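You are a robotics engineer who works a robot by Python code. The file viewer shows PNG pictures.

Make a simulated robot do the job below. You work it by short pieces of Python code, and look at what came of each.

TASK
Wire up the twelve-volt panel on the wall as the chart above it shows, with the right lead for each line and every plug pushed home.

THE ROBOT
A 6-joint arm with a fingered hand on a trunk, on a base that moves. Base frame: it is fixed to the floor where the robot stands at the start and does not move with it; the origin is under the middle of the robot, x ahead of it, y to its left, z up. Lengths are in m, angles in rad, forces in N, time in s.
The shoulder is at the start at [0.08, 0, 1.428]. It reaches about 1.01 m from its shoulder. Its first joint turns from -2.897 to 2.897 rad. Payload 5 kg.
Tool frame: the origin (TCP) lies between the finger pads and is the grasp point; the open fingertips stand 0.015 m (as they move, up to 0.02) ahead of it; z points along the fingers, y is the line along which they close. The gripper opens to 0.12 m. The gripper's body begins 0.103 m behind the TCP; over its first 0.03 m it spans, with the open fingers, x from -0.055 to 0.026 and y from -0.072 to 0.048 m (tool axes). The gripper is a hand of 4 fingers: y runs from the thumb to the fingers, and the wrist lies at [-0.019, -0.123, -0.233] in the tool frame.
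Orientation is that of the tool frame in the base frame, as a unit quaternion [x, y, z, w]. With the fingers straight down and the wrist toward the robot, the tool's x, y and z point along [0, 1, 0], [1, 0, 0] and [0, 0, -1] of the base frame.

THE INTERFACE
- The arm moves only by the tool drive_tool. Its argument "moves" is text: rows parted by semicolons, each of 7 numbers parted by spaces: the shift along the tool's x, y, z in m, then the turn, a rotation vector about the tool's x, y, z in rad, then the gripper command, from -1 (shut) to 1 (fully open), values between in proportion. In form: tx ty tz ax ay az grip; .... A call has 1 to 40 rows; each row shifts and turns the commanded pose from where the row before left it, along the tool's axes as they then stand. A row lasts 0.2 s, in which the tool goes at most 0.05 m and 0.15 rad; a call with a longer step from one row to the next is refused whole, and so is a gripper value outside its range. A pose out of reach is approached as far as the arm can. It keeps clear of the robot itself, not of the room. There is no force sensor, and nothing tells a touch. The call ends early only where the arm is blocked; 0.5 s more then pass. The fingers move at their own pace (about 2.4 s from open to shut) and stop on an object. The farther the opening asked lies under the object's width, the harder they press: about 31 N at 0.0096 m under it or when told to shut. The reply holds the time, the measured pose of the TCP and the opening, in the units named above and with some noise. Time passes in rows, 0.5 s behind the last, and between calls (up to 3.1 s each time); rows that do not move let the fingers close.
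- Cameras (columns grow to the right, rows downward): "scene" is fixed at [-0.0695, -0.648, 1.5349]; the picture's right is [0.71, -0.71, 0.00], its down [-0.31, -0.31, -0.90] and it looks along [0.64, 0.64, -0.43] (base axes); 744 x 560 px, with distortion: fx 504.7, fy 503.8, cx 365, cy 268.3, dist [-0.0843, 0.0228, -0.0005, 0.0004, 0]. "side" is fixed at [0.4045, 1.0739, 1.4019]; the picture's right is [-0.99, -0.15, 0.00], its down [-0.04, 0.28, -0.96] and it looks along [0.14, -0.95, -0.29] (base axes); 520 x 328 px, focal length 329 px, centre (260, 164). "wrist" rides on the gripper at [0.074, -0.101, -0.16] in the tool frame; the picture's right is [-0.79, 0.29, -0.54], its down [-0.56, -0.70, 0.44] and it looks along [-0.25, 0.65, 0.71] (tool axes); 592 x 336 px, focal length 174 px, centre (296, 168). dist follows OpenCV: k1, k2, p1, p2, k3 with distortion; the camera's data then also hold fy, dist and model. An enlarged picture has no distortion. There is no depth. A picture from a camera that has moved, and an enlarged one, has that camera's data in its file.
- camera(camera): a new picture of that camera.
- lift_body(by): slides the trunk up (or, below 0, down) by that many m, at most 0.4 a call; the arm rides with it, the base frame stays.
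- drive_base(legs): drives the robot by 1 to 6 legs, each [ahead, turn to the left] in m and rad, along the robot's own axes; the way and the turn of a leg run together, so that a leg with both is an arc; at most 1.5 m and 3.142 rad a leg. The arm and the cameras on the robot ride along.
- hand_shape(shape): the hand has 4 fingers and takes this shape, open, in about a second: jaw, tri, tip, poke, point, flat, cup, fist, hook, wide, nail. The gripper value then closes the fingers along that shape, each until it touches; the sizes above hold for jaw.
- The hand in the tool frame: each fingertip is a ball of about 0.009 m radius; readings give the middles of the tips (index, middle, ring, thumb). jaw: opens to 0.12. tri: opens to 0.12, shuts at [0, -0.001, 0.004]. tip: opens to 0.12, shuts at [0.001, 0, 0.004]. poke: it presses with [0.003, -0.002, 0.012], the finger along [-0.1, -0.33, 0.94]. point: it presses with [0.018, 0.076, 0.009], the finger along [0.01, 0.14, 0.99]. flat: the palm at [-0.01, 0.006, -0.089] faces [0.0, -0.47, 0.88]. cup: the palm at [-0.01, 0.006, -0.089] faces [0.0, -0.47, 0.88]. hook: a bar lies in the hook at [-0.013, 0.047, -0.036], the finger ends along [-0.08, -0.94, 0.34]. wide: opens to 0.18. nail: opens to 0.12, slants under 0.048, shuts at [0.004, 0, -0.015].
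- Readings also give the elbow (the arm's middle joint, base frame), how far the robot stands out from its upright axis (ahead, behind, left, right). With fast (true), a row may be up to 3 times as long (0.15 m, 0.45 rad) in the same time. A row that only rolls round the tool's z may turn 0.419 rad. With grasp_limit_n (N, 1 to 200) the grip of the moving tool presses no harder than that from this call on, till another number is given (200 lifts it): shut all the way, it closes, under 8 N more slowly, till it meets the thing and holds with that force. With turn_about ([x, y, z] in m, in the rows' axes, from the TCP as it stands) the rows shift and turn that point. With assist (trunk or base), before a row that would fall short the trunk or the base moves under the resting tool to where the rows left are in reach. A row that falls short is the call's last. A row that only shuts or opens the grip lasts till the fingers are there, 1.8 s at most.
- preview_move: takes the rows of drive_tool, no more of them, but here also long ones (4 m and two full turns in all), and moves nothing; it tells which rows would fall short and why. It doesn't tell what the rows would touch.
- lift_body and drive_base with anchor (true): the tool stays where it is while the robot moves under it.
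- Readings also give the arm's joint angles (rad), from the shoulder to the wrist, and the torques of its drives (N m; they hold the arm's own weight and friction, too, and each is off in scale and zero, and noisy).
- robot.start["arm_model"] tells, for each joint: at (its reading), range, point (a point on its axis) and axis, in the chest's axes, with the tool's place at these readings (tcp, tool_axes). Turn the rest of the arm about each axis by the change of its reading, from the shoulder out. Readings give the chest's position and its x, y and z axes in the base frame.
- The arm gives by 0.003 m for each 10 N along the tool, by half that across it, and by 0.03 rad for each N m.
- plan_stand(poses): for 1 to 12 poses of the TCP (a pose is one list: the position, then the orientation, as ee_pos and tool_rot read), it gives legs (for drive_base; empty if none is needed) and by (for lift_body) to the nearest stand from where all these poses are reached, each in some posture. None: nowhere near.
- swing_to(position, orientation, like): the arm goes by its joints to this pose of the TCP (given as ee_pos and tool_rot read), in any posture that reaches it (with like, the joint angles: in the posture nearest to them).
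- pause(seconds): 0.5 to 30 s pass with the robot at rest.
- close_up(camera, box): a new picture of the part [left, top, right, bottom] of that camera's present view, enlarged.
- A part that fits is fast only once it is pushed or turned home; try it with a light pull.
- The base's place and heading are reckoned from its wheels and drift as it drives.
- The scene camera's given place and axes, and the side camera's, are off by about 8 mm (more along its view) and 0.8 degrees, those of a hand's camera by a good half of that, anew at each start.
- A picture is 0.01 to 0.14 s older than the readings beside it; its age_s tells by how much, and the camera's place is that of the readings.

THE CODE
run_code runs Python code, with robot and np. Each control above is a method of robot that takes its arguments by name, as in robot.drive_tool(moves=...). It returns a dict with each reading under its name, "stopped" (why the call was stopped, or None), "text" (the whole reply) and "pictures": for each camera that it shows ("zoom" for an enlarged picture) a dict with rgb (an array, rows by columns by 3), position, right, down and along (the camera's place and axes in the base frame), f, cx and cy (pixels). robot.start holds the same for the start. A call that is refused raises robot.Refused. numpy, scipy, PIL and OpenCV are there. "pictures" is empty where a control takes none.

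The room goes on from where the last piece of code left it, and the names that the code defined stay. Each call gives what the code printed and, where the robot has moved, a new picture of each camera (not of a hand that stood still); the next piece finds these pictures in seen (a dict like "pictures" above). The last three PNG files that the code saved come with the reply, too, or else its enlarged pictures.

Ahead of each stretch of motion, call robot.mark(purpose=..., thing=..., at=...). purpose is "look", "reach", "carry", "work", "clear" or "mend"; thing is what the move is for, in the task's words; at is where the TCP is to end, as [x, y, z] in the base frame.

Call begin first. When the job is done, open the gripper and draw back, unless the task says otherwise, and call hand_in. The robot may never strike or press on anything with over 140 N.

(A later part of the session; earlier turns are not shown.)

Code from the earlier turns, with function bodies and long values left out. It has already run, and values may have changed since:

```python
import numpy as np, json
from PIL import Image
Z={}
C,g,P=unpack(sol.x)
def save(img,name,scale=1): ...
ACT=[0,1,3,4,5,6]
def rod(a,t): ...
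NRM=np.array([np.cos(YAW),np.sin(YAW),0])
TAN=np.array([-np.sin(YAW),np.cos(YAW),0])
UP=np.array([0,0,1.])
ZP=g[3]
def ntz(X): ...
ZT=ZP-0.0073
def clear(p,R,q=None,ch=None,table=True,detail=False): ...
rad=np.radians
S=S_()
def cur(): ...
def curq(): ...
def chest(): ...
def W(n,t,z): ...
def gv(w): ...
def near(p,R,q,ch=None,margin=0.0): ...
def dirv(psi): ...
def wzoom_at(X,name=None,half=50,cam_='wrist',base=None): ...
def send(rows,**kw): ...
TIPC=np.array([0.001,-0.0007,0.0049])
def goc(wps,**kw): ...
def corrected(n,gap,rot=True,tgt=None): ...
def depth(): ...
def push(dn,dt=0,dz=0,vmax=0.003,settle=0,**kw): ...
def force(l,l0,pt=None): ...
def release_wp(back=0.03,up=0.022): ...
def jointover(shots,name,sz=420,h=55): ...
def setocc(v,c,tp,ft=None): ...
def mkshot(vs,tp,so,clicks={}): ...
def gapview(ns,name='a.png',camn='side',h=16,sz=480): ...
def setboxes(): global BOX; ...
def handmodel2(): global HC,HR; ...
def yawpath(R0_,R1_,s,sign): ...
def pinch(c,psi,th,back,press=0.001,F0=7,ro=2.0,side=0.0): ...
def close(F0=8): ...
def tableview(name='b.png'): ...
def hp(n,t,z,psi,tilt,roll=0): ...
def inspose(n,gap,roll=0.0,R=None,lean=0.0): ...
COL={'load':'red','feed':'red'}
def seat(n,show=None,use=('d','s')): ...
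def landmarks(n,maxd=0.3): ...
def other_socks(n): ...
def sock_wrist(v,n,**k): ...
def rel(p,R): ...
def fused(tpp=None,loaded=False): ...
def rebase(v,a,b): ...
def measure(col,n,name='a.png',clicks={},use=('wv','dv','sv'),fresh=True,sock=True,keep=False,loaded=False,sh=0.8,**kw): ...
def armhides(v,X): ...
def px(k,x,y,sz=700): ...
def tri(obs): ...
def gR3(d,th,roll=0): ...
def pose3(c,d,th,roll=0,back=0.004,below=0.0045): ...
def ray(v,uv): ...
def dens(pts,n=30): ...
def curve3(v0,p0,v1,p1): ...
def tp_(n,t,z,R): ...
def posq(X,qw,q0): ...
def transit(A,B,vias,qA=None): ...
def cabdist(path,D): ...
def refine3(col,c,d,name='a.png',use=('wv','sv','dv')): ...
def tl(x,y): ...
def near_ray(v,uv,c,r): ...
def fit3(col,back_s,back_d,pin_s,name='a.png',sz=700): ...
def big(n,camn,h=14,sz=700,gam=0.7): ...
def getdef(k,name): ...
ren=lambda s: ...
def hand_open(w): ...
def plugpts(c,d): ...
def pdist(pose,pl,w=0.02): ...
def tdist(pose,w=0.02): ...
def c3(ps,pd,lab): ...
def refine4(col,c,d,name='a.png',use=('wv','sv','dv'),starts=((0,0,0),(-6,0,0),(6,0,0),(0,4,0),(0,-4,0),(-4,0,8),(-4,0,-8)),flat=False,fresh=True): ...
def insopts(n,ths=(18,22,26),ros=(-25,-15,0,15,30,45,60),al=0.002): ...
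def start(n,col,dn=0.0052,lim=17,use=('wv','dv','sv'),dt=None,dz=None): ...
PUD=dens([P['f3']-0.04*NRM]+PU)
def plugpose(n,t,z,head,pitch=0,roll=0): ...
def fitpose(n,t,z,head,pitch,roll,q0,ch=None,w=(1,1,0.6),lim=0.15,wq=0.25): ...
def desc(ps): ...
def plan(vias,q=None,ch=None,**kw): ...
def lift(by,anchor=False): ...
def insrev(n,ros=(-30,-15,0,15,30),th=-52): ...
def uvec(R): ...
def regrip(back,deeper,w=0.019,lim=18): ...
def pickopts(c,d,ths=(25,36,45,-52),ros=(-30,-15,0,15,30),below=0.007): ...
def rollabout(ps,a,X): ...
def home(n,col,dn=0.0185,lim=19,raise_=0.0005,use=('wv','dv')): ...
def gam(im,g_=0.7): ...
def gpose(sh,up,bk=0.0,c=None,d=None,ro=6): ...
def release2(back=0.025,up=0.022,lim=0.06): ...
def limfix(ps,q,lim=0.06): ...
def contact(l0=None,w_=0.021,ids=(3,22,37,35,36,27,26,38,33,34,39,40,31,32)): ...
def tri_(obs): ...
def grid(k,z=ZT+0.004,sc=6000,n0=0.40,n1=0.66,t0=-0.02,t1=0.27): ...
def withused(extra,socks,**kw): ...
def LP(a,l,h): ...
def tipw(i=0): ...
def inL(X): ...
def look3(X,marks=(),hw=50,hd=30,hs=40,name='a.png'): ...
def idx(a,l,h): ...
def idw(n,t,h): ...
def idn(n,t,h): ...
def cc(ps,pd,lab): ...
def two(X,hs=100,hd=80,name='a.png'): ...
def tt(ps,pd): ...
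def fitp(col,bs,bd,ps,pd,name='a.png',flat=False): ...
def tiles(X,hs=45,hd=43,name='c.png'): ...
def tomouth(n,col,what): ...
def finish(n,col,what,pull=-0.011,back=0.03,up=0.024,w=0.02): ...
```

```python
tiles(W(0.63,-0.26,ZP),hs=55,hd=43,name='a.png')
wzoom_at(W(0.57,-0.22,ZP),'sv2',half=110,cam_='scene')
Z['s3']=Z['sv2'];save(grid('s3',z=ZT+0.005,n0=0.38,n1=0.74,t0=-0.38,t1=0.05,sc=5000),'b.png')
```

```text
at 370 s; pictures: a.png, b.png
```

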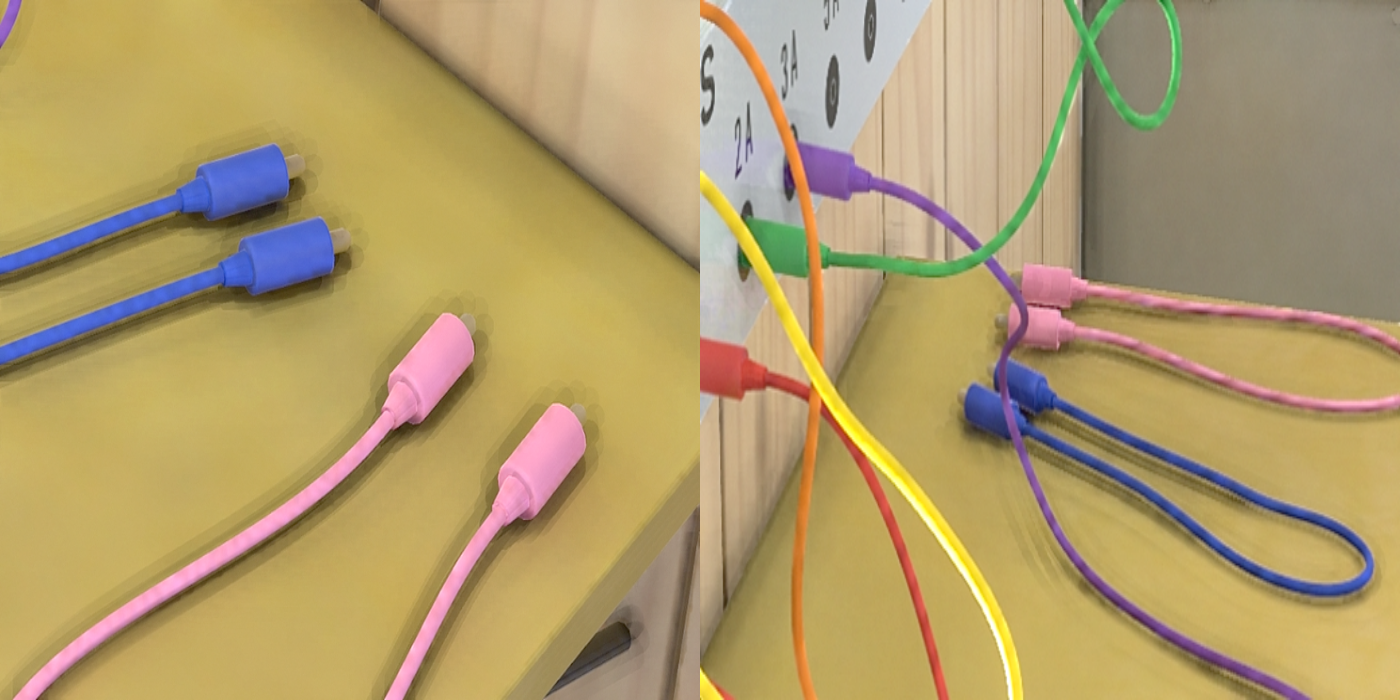

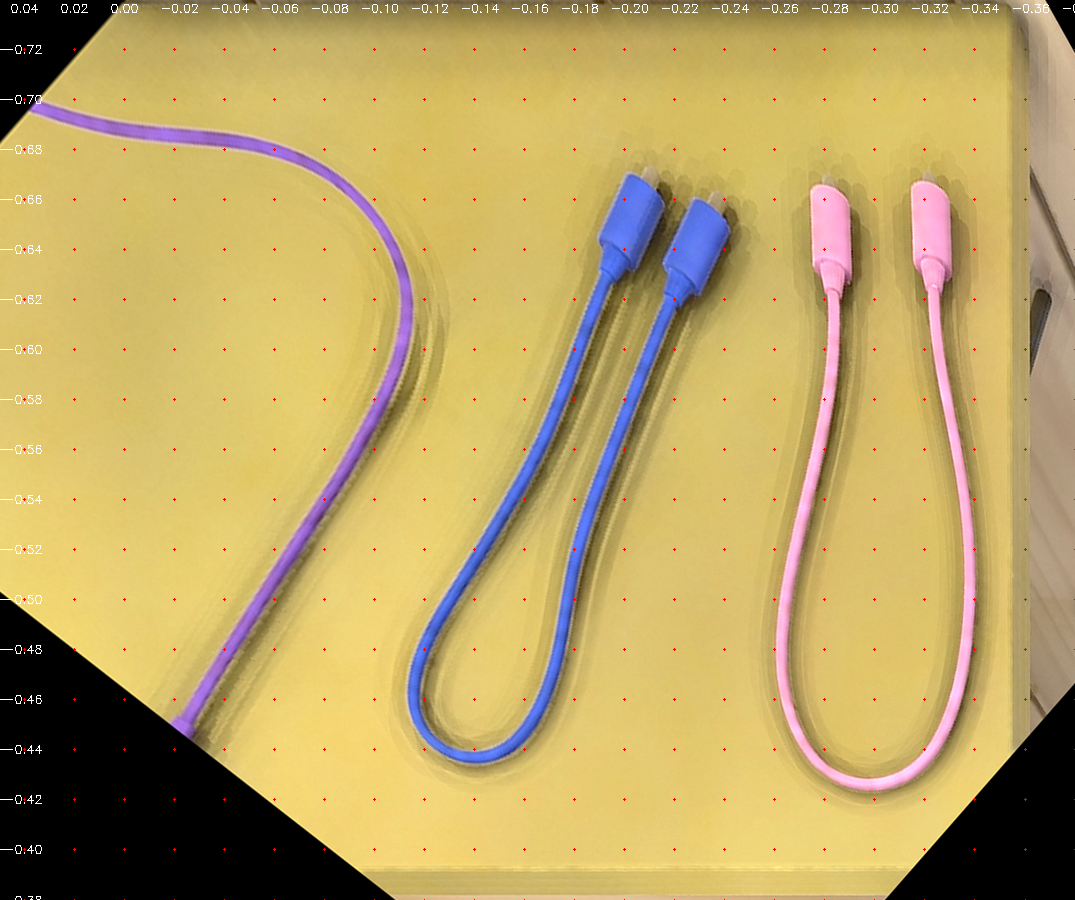

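```python
def flatfit(col,n,t,hd,name='a.png',use=('sv','dv')):
    return refine4(col,W(n,t,ZP),dirv(rad(hd)),name=name,use=use,starts=((0,0,0),(3,0,0),(-3,0,0),(0,2,0),(0,-2,0)),flat=True)
pA=flatfit('pin',0.644,-0.283,-2);i1=np.array(Image.open('a.png'))
pB=flatfit('pin',0.645,-0.323,-2);i2=np.array(Image.open('a.png'))
bA=flatfit('blu',0.649,-0.204,-30);i3=np.array(Image.open('a.png'))
bB=flatfit('blu',0.639,-0.230,-30);i4=np.array(Image.open('a.png'))
save(np.vstack([np.hstack([i1,i2]),np.hstack([i3,i4])]),'a.png')
def gpose(c,d,yaw,th,roll,back=0.004,hlow=0.0105,w=0.018,side=0.0):
    """pinch pose with the lower fingertip's centre hlow above the table"""
    psi=np.arctan2(d[1],d[0])+rad(yaw);R=gR3(dirv(psi),rad(th),rad(roll));X=c-back*d+side*np.cross(UP,dirv(psi));p=X-R@TIPC
    H,r=hand_open(w);z=(p+H[[35,36]]@R.T)[:,2].min();return p+(ZT+hlow-z)*UP,R
def strand(c,d,n=12): return np.array([c-s*d-0.002*UP*(s>0.05) for s in np.linspace(0.024,0.09,n)])
def sdist(ps,c,d,w):
    H,r=hand_open(w);X=ps[0]+H@ps[1].T;D=np.linalg.norm(X[:,None]-strand(c,d)[None],axis=2)-r[:,None]-0.0023;return round(D.min()*1000,1),int(np.unravel_index(D.argmin(),D.shape)[0])
for yaw in (0,10,20):
    for ro in (0,4,8):
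        ps=gpose(*pB,yaw,29,ro,w=0.017);q=near(*ps,curq());
        print(yaw,ro,'nb',pdist(ps,pA,0.017),sdist(ps,*pA,0.017),'own cable',sdist(ps,*pB,0.017),'table',tdist(ps,0.017),'box',None if q is None else round(clear(*ps,q,chest(),table=False)*1000),None if q is None else q[ACT].round(2),'meanh',round((ps[0]+ps[1]@TIPC)[2]-ZT,4))
```

```text
at [ 0.6439 -0.2834  0.8265] moved [-0.1 -0.4 -0. ] heading -2.3 pitch 0.5 n [100, 100] wrist offs [ 0. -0.]
at [ 0.6452 -0.3235  0.8265] moved [ 0.2 -0.5 -0. ] heading -2.1 pitch 0.3 n [98, 121] wrist offs [ 0. -0.]
at [ 0.649  -0.2036  0.8268] moved [-0.   0.4  0.3] heading -27.6 pitch -0.4 n [106, 87] wrist offs [ 0. -0.]
at [ 0.6391 -0.2297  0.8267] moved [0.1 0.3 0.2] heading -29.2 pitch 0.1 n [119, 82] wrist offs [-0. -0.]
0 0 nb (-5.8, 37) (np.float64(5.7), 22) own cable (np.float64(-0.4), 32) table (1.5, 35) box 51 [ 0.52  0.26  1.3  -0.47 -0.89  1.44] meanh 0.011
0 4 nb (-2.8, 37) (np.float64(8.7), 22) own cable (np.float64(0.9), 32) table (1.5, 35) box 51 [ 0.54  0.27  1.31 -0.38 -0.93  1.38] meanh 0.0122
0 8 nb (0.4, 37) (np.float64(11.5), 37) own cable (np.float64(2.2), 32) table (1.5, 35) box 51 [ 0.56  0.29  1.31 -0.29 -0.97  1.33] meanh 0.0135
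10 0 nb (-4.9, 37) (np.float64(0.6), 22) own cable (np.float64(-0.2), 32) table (1.5, 35) box 71 [ 0.58  0.24  1.32 -0.28 -0.81  1.14] meanh 0.011
10 4 nb (-2.1, 37) (np.float64(4.6), 22) own cable (np.float64(1.3), 32) table (1.5, 35) box 68 [ 0.6   0.26  1.32 -0.2  -0.87  1.09] meanh 0.0122
10 8 nb (1.0, 37) (np.float64(8.6), 22) own cable (np.float64(2.8), 32) table (1.5, 35) box 66 [ 0.62  0.29  1.31 -0.12 -0.92  1.06] meanh 0.0135
20 0 nb (-2.7, 22) (np.float64(-1.0), 22) own cable (np.float64(4.3), 32) table (1.5, 35) box 83 [ 0.64  0.25  1.31 -0.04 -0.77  0.81] meanh 0.011
20 4 nb (0.4, 37) (np.float64(3.3), 22) own cable (np.float64(5.6), 32) table (1.5, 35) box 83 [ 0.66  0.27  1.3   0.01 -0.84  0.78] meanh 0.0122
20 8 nb (3.1, 37) (np.float64(7.7), 22) own cable (np.float64(7.0), 32) table (1.5, 35) box 80 [ 0.67  0.3   1.29  0.06 -0.91  0.77] meanh 0.0135
at 370 s; pictures: a.png
```

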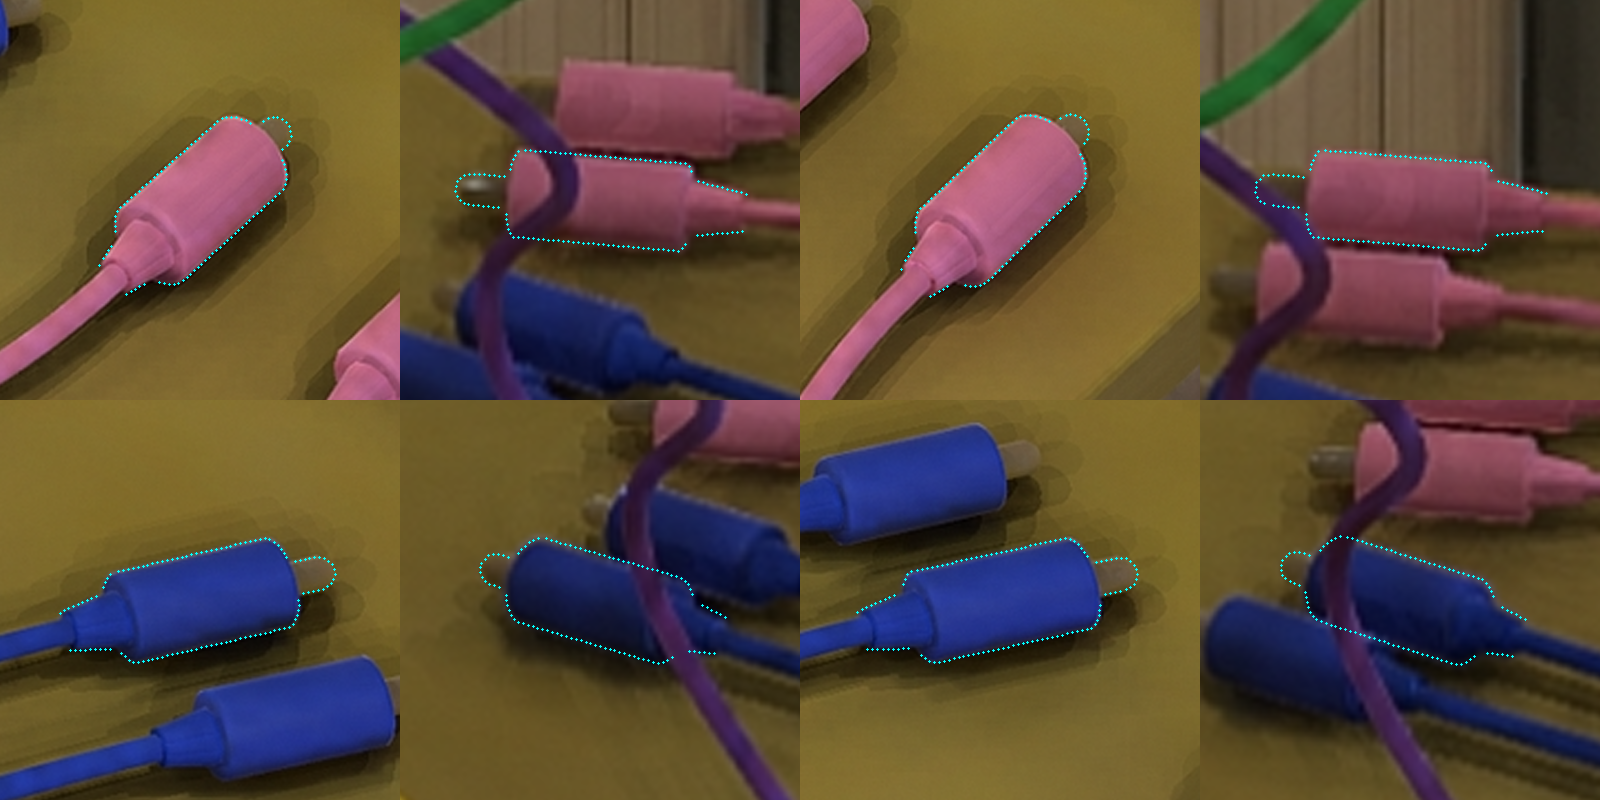

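```python
for yaw in (10,16,22):
    for side in (-0.004,-0.008,-0.012,-0.016):
        print(yaw,side,[(ro,pdist(gpose(*pB,yaw,29,ro,w=0.016,side=side,back=0.005),pA,0.016),sdist(gpose(*pB,yaw,29,ro,w=0.016,side=side,back=0.005),*pA,0.016)[0].item()) for ro in (2,4,6,8)])
```

```text
10 -0.004 [(2, (-2.4, 22), 1.9), (4, (-0.4, 22), 4.1), (6, (1.7, 22), 6.2), (8, (3.7, 37), 8.3)]
10 -0.008 [(2, (-2.1, 22), 2.7), (4, (-0.1, 22), 4.8), (6, (2.0, 22), 7.0), (8, (4.2, 22), 9.1)]
10 -0.012 [(2, (-0.9, 22), 4.4), (4, (1.1, 22), 6.4), (6, (3.2, 22), 8.5), (8, (5.3, 22), 10.6)]
10 -0.016 [(2, (1.0, 22), 6.7), (4, (2.9, 22), 8.6), (6, (4.9, 22), 10.5), (8, (6.9, 22), 12.5)]
16 -0.004 [(2, (-0.6, 22), 1.2), (4, (1.6, 22), 3.4), (6, (3.4, 37), 5.6), (8, (4.7, 37), 7.8)]
16 -0.008 [(2, (-0.0, 22), 2.2), (4, (1.8, 22), 4.4), (6, (3.7, 22), 6.6), (8, (5.7, 22), 8.8)]
16 -0.012 [(2, (1.0, 22), 4.2), (4, (2.8, 22), 6.2), (6, (4.7, 22), 8.3), (8, (6.7, 22), 10.4)]
16 -0.016 [(2, (2.7, 22), 6.7), (4, (4.5, 22), 8.6), (6, (6.3, 22), 10.6), (8, (8.2, 22), 12.6)]
22 -0.004 [(2, (0.0, 22), 1.7), (4, (2.2, 22), 3.9), (6, (4.4, 22), 6.1), (8, (6.2, 37), 8.3)]
22 -0.008 [(2, (1.2, 22), 2.9), (4, (3.3, 22), 5.0), (6, (5.5, 22), 7.2), (8, (7.6, 22), 9.3)]
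22 -0.012 [(2, (3.2, 22), 4.9), (4, (5.0, 22), 6.9), (6, (6.8, 22), 8.9), (8, (8.6, 22), 11.0)]
22 -0.016 [(2, (4.8, 22), 7.4), (4, (6.4, 22), 9.3), (6, (8.1, 22), 11.2), (8, (9.9, 22), 13.2)]
at 370 s; pictures: none, as the robot has not moved
```

```python
two(W(0.58,-0.03,1.0),hs=75,hd=60)
```

```text
at 370 s; pictures: a.png, b.png
```

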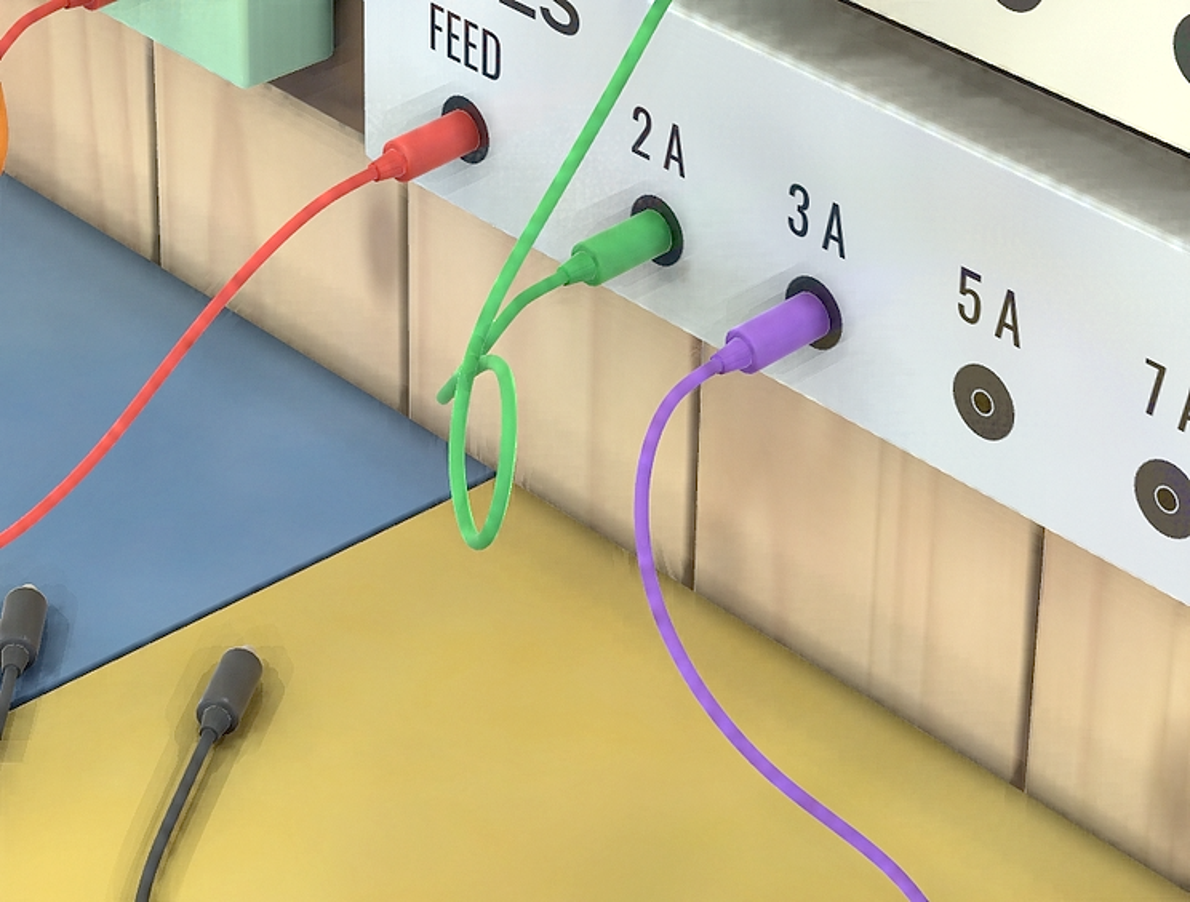

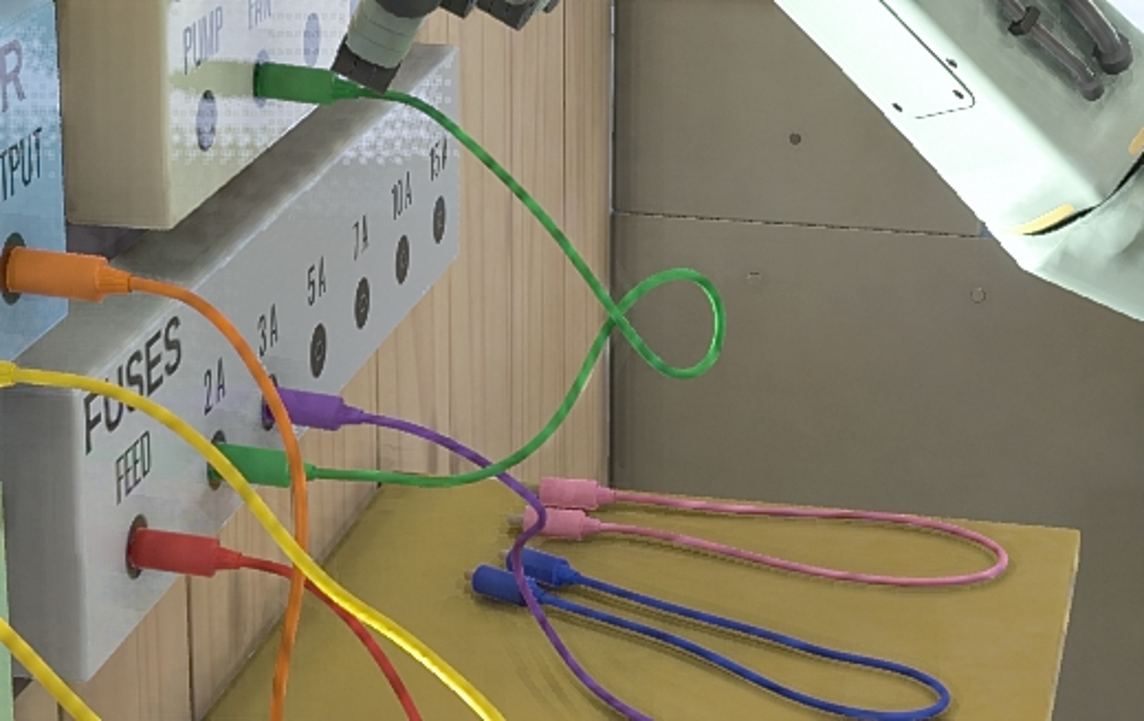

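```python
def t2(ps,pd): return tri_([('sv',np.array(ps)/1.6),('dv',np.array(pd)/2.2)])
pts=[t2((650,20),(470,140)),t2((560,185),(560,235)),t2((475,350),(618,318)),t2((460,460),(655,365)),t2((480,545),(700,368)),t2((510,440),(720,310)),t2((492,360),(680,274)),t2((460,378),(620,308)),t2((445,400),(560,420)),t2((490,335),(450,482))]
print([ntz(x).round(3).tolist() for x in pts])
GD=dens([P['fan']-0.04*NRM]+pts+[P['f2']-0.04*NRM])
G=gpose(*pB,16,29,6,w=0.016,side=-0.001,back=0.005,hlow=0.010);pre=(G[0]+0.018*UP,G[1]);Pab=(G[0]+0.06*UP-0.025*NRM+0.004*TAN,G[1])
vi=transit(cur(),Pab,[(0.60,-0.03,1.15,0.05),(0.575,-0.16,1.10,0.35),(0.585,-0.28,0.98,0.75)])
path=goc(vi+[Pab,pre],dry=True,vmax=0.04,wmax=0.14);print(min(cabdist(path,GD)),min(cabdist(path,PUD)))
robot.mark(purpose='reach',thing='pink lead: first plug',at=G[0].round(3).tolist())
goc(vi+[Pab,pre],grip=gv(0.017),vmax=0.04,wmax=0.14)
pB=refine4('pin',*pB,name='a.png',use=('wv','dv'),starts=((0,0,0),(2,0,0),(-2,0,0)),flat=True)
print('index',ntz(tipw(0)),'thumb',ntz(tipw(3)))
```

```text
[[0.617, -0.006, 1.098], [0.583, -0.009, 1.063], [0.557, -0.008, 1.028], [0.544, -0.019, 1.006], [0.53, -0.042, 0.998], [0.529, -0.047, 1.025], [0.54, -0.033, 1.041], [0.553, -0.011, 1.027], [0.572, 0.02, 0.995], [0.611, 0.049, 0.982]]
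rows 15 max joint step 0.16 limit margin 0.06 clearance 0.023 (row,sphere,box (14, 27, 6)) q_end [ 0.65  0.28  0.    1.36 -0.04 -0.93  0.89]
0.047 0.131
rows 15 max joint step 0.16 limit margin 0.06 clearance 0.023 (row,sphere,box (14, 27, 6)) q_end [ 0.65  0.28  0.    1.36 -0.04 -0.93  0.89]
t=373.8 ntz [ 0.6408 -0.3198  0.8337] open 0.0173 err mm [-3.3  2.1 -0.8] rot [-3. -4. -1.] tips [0.0054, 0.0179, -0.0152] [0.0026, -0.0183, -0.0157]
at [ 0.6446 -0.3218  0.8265] moved [-0.6  1.6  0. ] heading -2.1 pitch -0.5 n [62, 108] wrist offs [ 1.4 -1.5]
index [ 0.6442 -0.3391  0.8477] thumb [ 0.6306 -0.3056  0.8504]
at 374 s; pictures: scene, wrist, side, a.png
```

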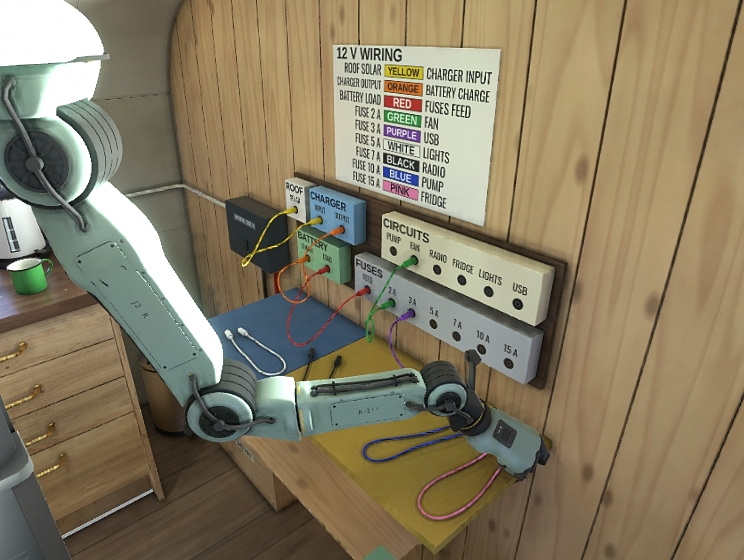

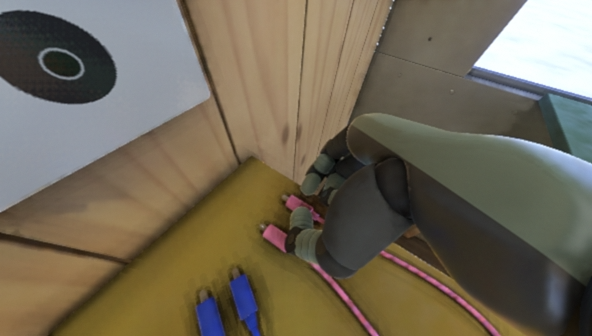

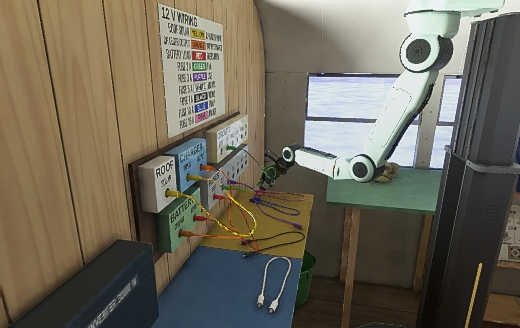

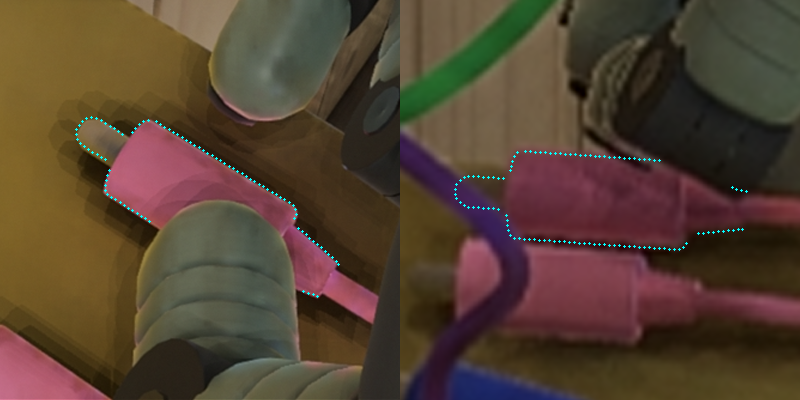

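```python
def herr(): return cur()[0]-S.cmd[0]
e=W(-0.0027,0.0018,-0.0005)
G=gpose(*pB,15,29,6,w=0.016,side=-0.004,back=0.0035,hlow=0.0095);G1=gpose(*pB,15,29,6.5,w=0.016,side=-0.001,back=0.0035,hlow=0.018)
S.L0=S.log[-1]
goc([(G1[0]-e,G1[1]),(G[0]-e,G[1])],vmax=0.008,ramp=2,settle=0,force=True)
print('force',force(S.log[-1],S.L0)[0],'index',ntz(tipw(0)),'thumb',ntz(tipw(3)))
look3(pB[0],[pB[0]],hw=45)
```

```text
rows 4 max joint step 0.03 limit margin 1.08 clearance 0.005 (row,sphere,box (3, 27, 6)) q_end [ 0.64  0.29  0.    1.29 -0.06 -0.87  0.92]
t=375.0 ntz [ 0.6469 -0.3269  0.8171] open 0.0177 err mm [-1.7 -1.9  0.6] rot [ 0. -4. -3.] tips [0.0054, 0.0179, -0.0152] [0.0045, -0.0188, -0.0159]
force [-0.4 -0.2 -2.4] index [ 0.6499 -0.3464  0.8311] thumb [ 0.6384 -0.3117  0.835 ]
at 375 s; pictures: scene, wrist, side, a.png
```

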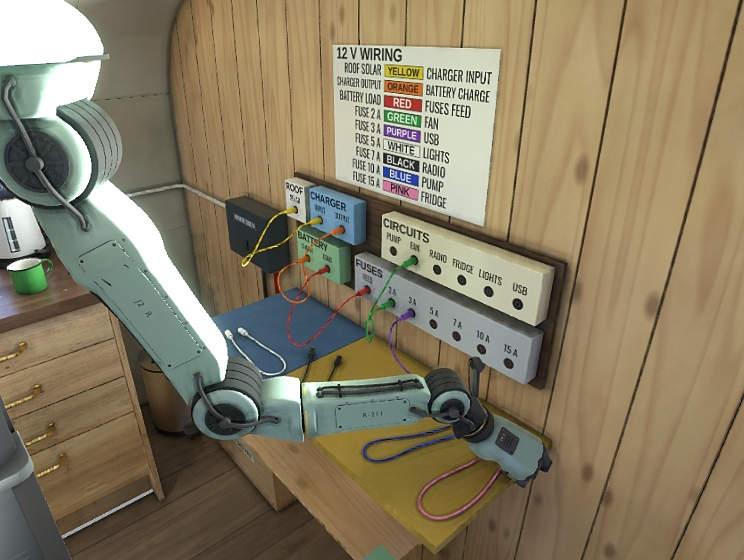

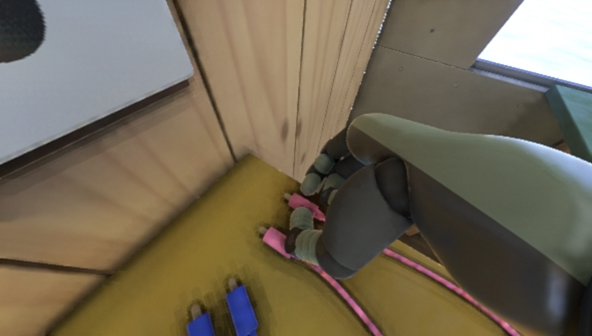

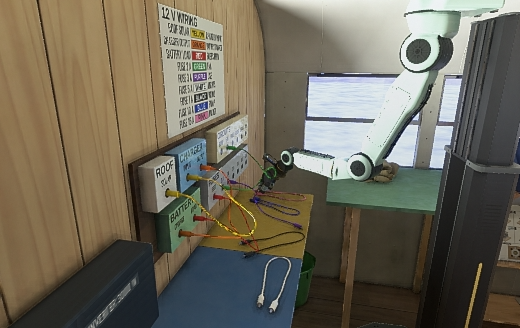

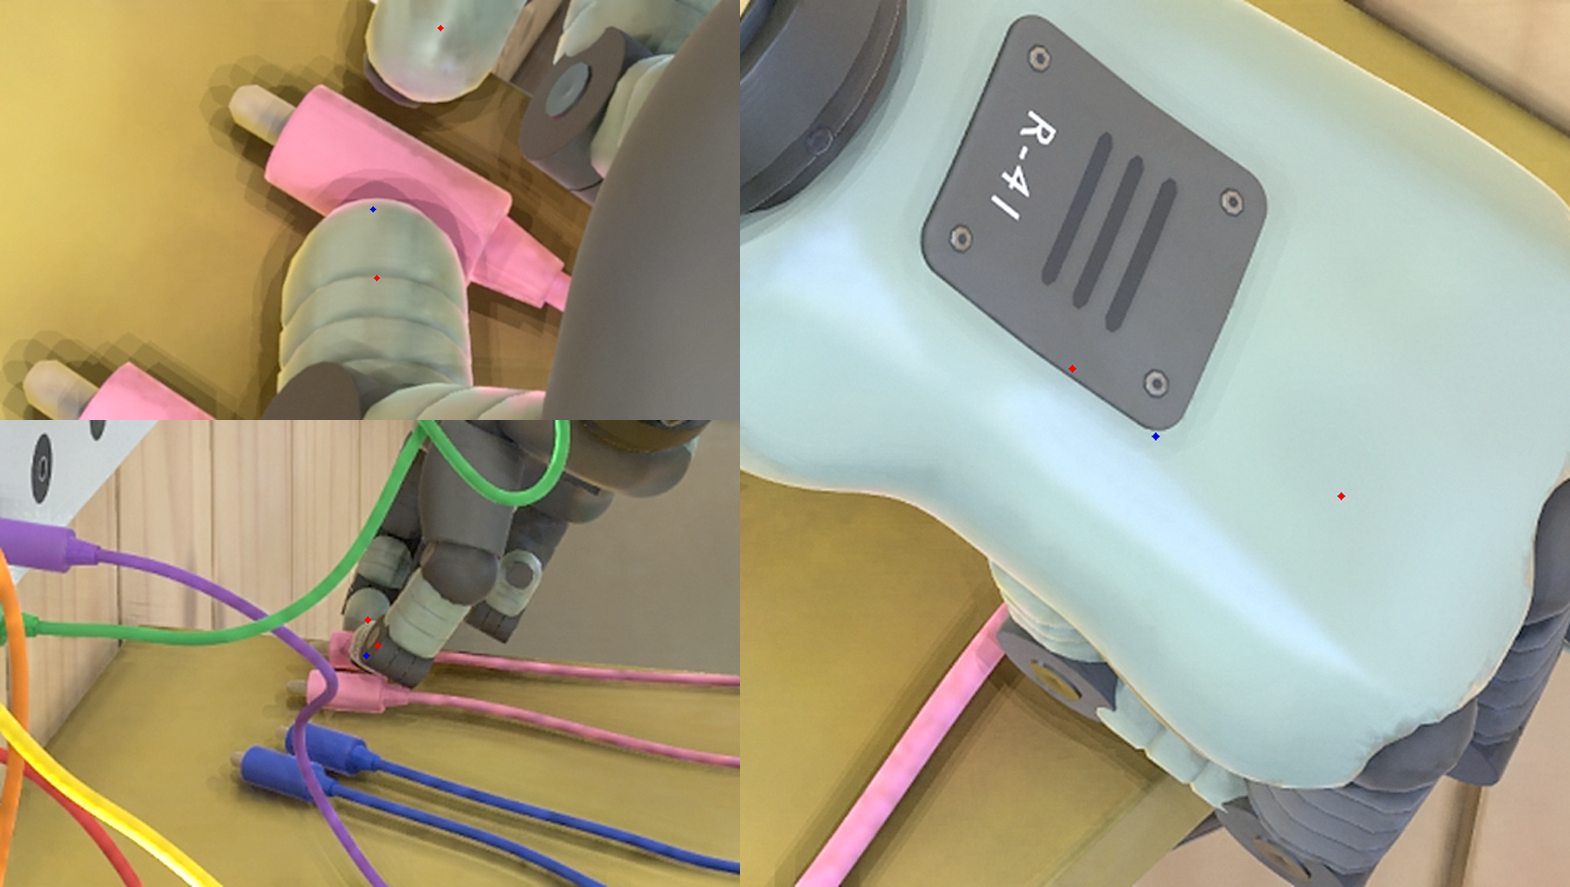

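```python
p,R=S.cmd;Xc=p+R@TIPC;Q=rod(dirv(rad(13)),rad(-2))
goc([(Xc+Q@(p-Xc)+W(-0.003,-0.0005,-0.0014),Q@R)],vmax=0.008,ramp=1,settle=0,force=True)
print('force',force(S.log[-1],S.L0)[0],'index',ntz(tipw(0)),'thumb',ntz(tipw(3)))
close(11)
S.th=rad(29);p,R=cur();S.dt=R.T@dirv(rad(3));S.ct=TIPC+R.T@(0.004*dirv(rad(3))-0.005*UP)
f=measure('pin',None,use=('wv','dv'),sock=False)
```

```text
rows 1 max joint step 0.03 limit margin 1.17 clearance 0.004 (row,sphere,box (0, 27, 6)) q_end [ 0.64  0.27  0.    1.3  -0.09 -0.84  0.93]
t=375.7 ntz [ 0.6433 -0.3255  0.817 ] open 0.0182 err mm [-2.5  0.5  1.9] rot [ 6. -2. -2.] tips [0.0054, 0.0179, -0.0152] [0.0018, -0.0179, -0.0161]
force [ 1.   0.1 -2.6] index [ 0.6462 -0.3445  0.8315] thumb [ 0.6325 -0.3112  0.8332]
t=377.1 ntz [ 0.6441 -0.3258  0.8163] open 0.0098 tips [0.0048, 0.013, -0.015] [0.0023, -0.0151, -0.0169]
force [-1.2  0.8 -1. ] tips over plug axis mm [4.3, 6.7]
others []
dir [ 0.977  0.21  -0.044] hand err [ 0.3 -0.2  0.7] n [52, 51] sd tip [0.26 0.92 0.42] tip-sock mm None
plug centre from tips mm: along 4.4 side 0.5 below 5.2 tips apart 28.3 tilt 31.2
at 377 s; pictures: scene, wrist, side, a.png
```

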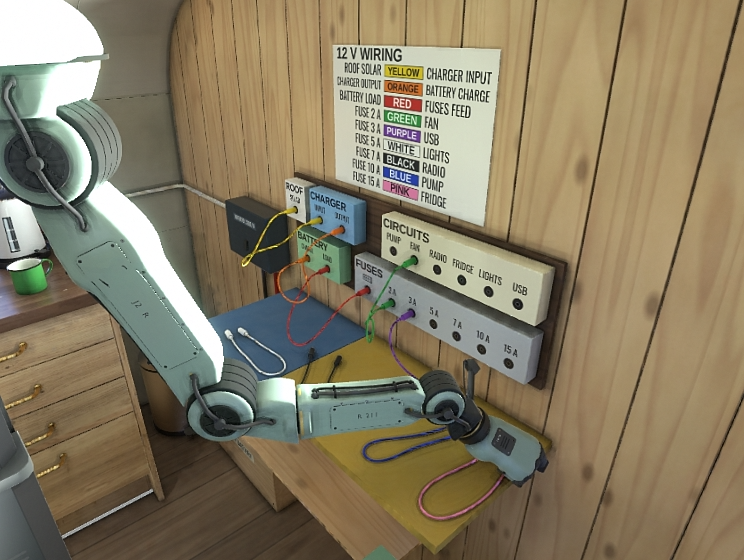

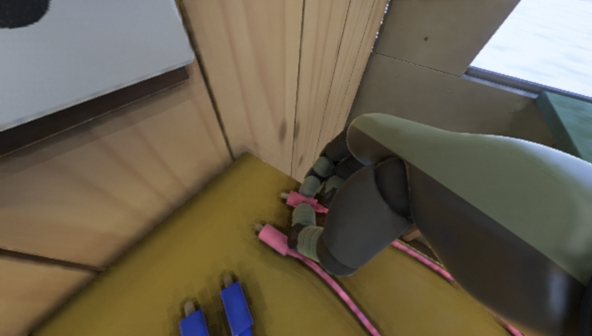

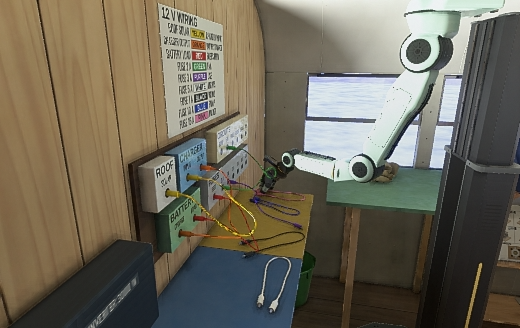

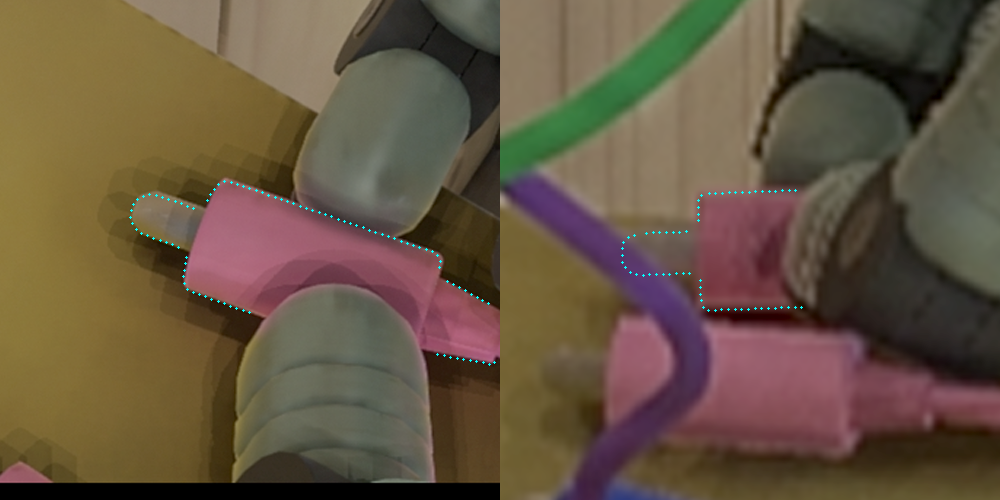

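```python
print(desc(cur()))
v1=plan([(0.635,-0.325,0.86,10,0,4),(0.59,-0.30,0.98,12,3,3),(0.545,-0.26,1.13,15,6,0),(0.52,-0.23,1.25,18,8,-10),(0.515,-0.225,1.30,20,8,-15),(0.53,-0.29,1.235,30,5,0),(0.565,-0.345,1.12,30,3,5),(0.595,-0.32,1.02,15,0,8)])
insopts('f15',ths=(28,30),ros=(-10,0,10,20))
```

```text
[ 0.644 -0.326  0.827] head 8 pitch -3 roll 4
[ 0.635 -0.325  0.86 ] head 6 pitch -2 roll 4 [ 0.63  0.24  1.45 -0.12 -0.96  0.98]
[ 0.59 -0.3   0.98] head 7 pitch 1 roll 3 [ 0.66  0.15  1.91 -0.04 -1.27  0.9 ]
[ 0.545 -0.26   1.13 ] head 10 pitch 4 roll 0 [ 0.67  0.19  2.33  0.01 -1.66  0.85]
[ 0.52 -0.23  1.25] head 28 pitch 20 roll 4 [ 0.94  0.37  2.42  0.67 -1.86  0.9 ]
[ 0.515 -0.225  1.3  ] head 35 pitch 23 roll -0 [ 0.99  0.46  2.42  0.84 -1.86  0.92]
[ 0.53  -0.29   1.235] head 26 pitch 5 roll -6 [ 0.88  0.43  2.36  0.37 -1.86  0.64]
[ 0.565 -0.345  1.12 ] head 26 pitch 0 roll 5 [ 0.9   0.43  1.98  0.35 -1.71  0.53]
[ 0.595 -0.32   1.02 ] head 11 pitch -3 roll 8 [ 0.72  0.29  1.89  0.05 -1.5   0.8 ]
f15 28  | -10: 9(27,0) | 0: 9(27,0) | 10: 9(27,0) | 20: 9(27,0)
f15 30  | -10: 9(27,0) | 0: 9(27,0) | 10: 9(27,0) | 20: 9(27,0)
at 377 s; pictures: none, as the robot has not moved
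```

```python
p,R=S.cmd
v1=[(p+0.01*UP,R)]+plan([(0.635,-0.325,0.865,12,0,4),(0.59,-0.30,0.98,14,3,3),(0.545,-0.26,1.13,20,8,0),(0.52,-0.235,1.24,28,16,0),(0.512,-0.23,1.29,35,20,0)])
robot.mark(purpose='carry',thing='pink lead: first plug to FUSE 15 A (drawing its other end to the front)',at=inspose('f15',0.018)[0].round(3).tolist())
goc(v1,vmax=0.032,ramp=3,grasp_limit_n=13)
two(W(0.48,-0.23,0.95),hs=160,hd=90)
```

```text
[ 0.635 -0.325  0.865] head 8 pitch -3 roll 4 [ 0.64  0.24  1.46 -0.09 -0.97  0.93]
[ 0.59 -0.3   0.98] head 9 pitch 1 roll 3 [ 0.68  0.15  1.9  -0.01 -1.26  0.85]
[ 0.545 -0.26   1.13 ] head 15 pitch 6 roll 0 [ 0.73  0.19  2.32  0.14 -1.63  0.79]
[ 0.52  -0.235  1.24 ] head 27 pitch 18 roll 3 [ 0.92  0.36  2.42  0.62 -1.86  0.87]
[ 0.512 -0.23   1.29 ] head 34 pitch 23 roll 0 [ 1.    0.44  2.42  0.82 -1.86  0.9 ]
rows 18 max joint step 0.14 limit margin 0.14 clearance 0.015 (row,sphere,box (0, 27, 6)) q_end [ 1.    0.44  0.    2.42  0.82 -1.86  0.9 ]
t=381.4 ntz [ 0.5129 -0.2255  1.2796] open 0.0076 err mm [-3.2  1.9 -1.2] rot [-1. -5. -5.] tips [0.0044, 0.0118, -0.0151] [0.0028, -0.0146, -0.0169]
at 382 s; pictures: scene, wrist, side, a.png, b.png
```

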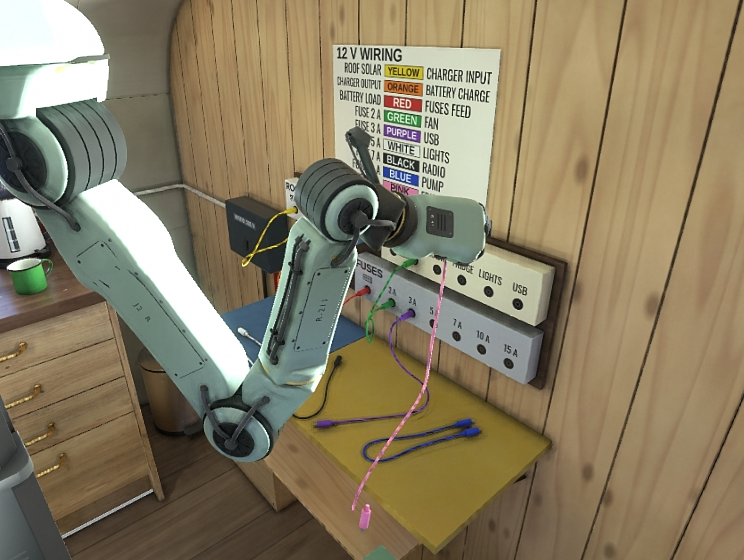

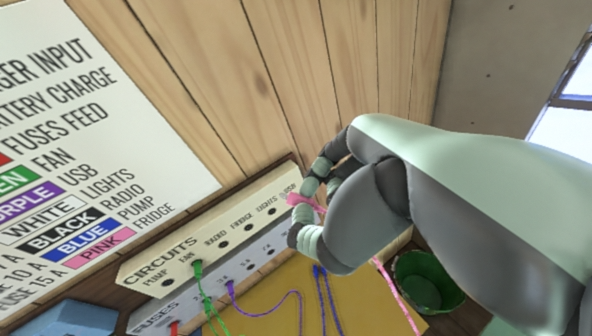

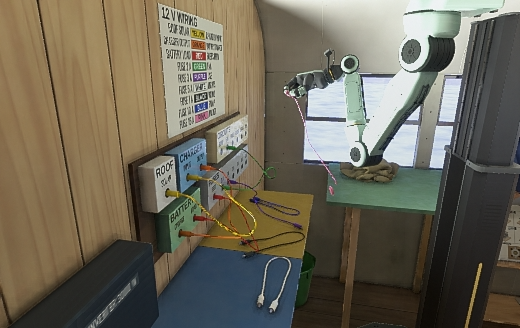

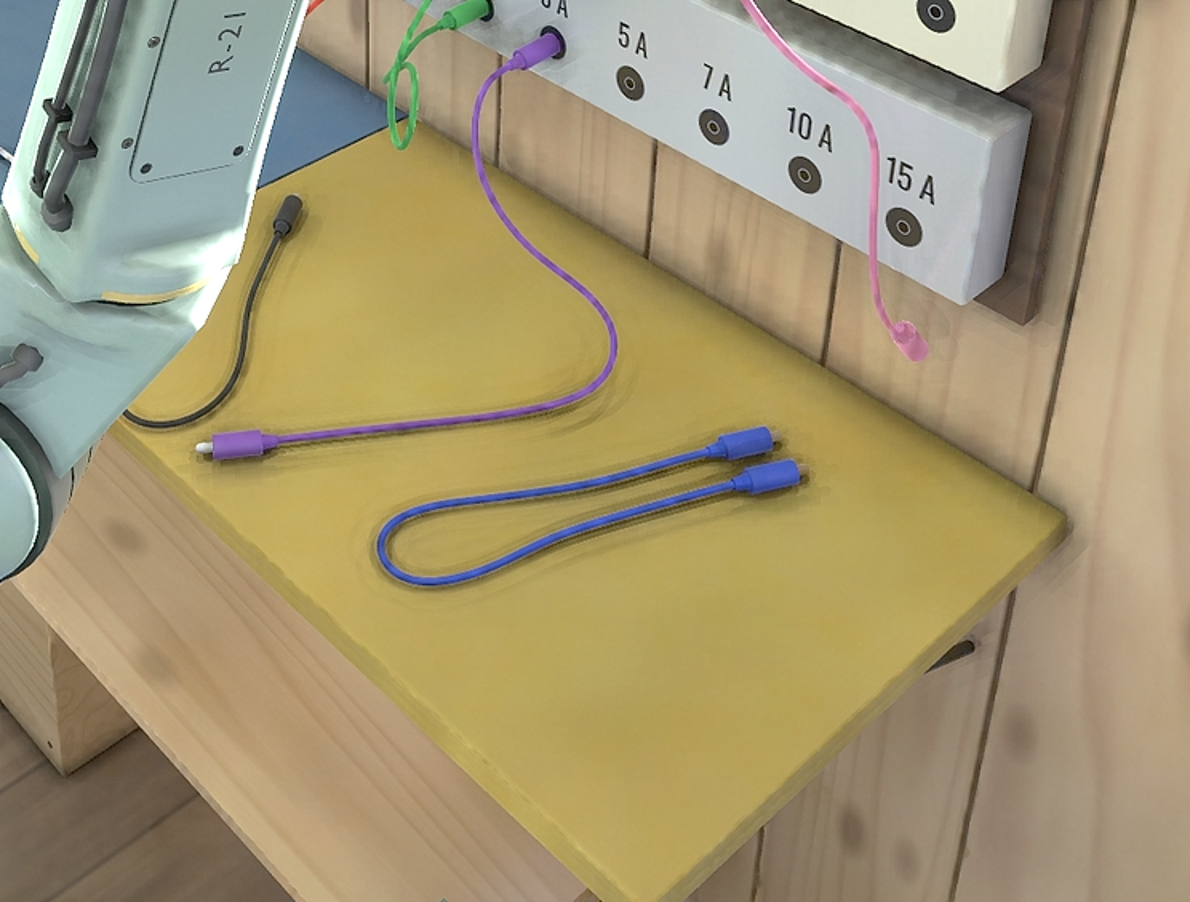

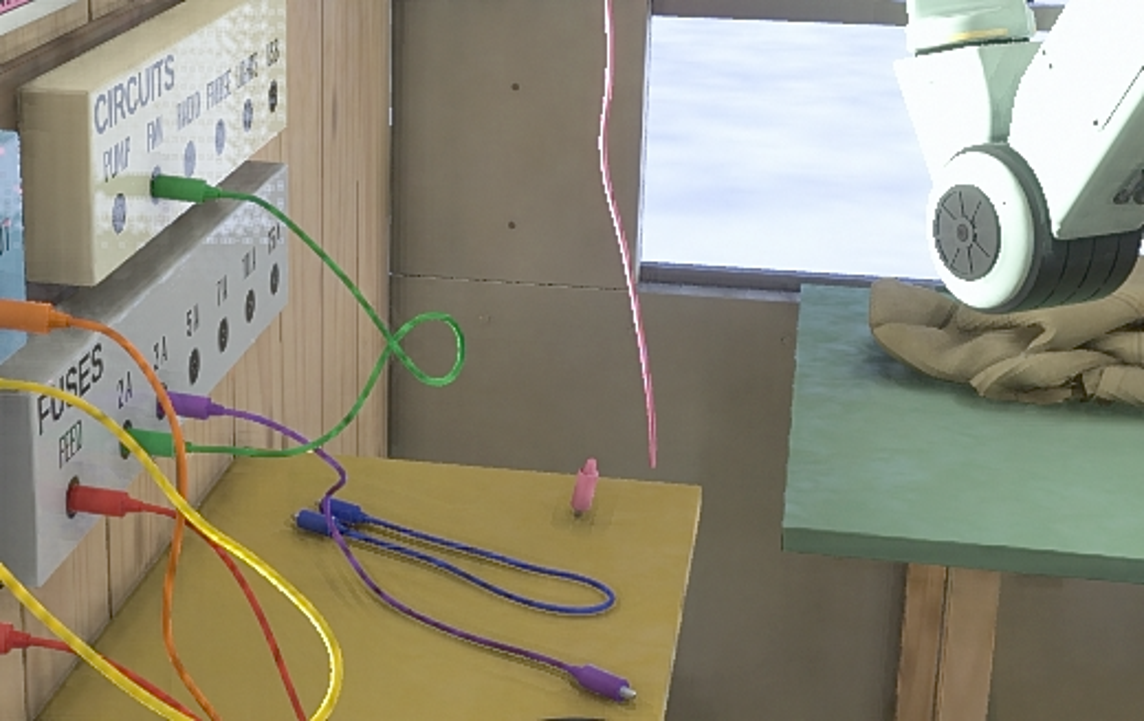

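```python
two(W(0.46,-0.25,0.90),hs=120,hd=70)
```

```text
at 386 s; pictures: a.png, b.png
```

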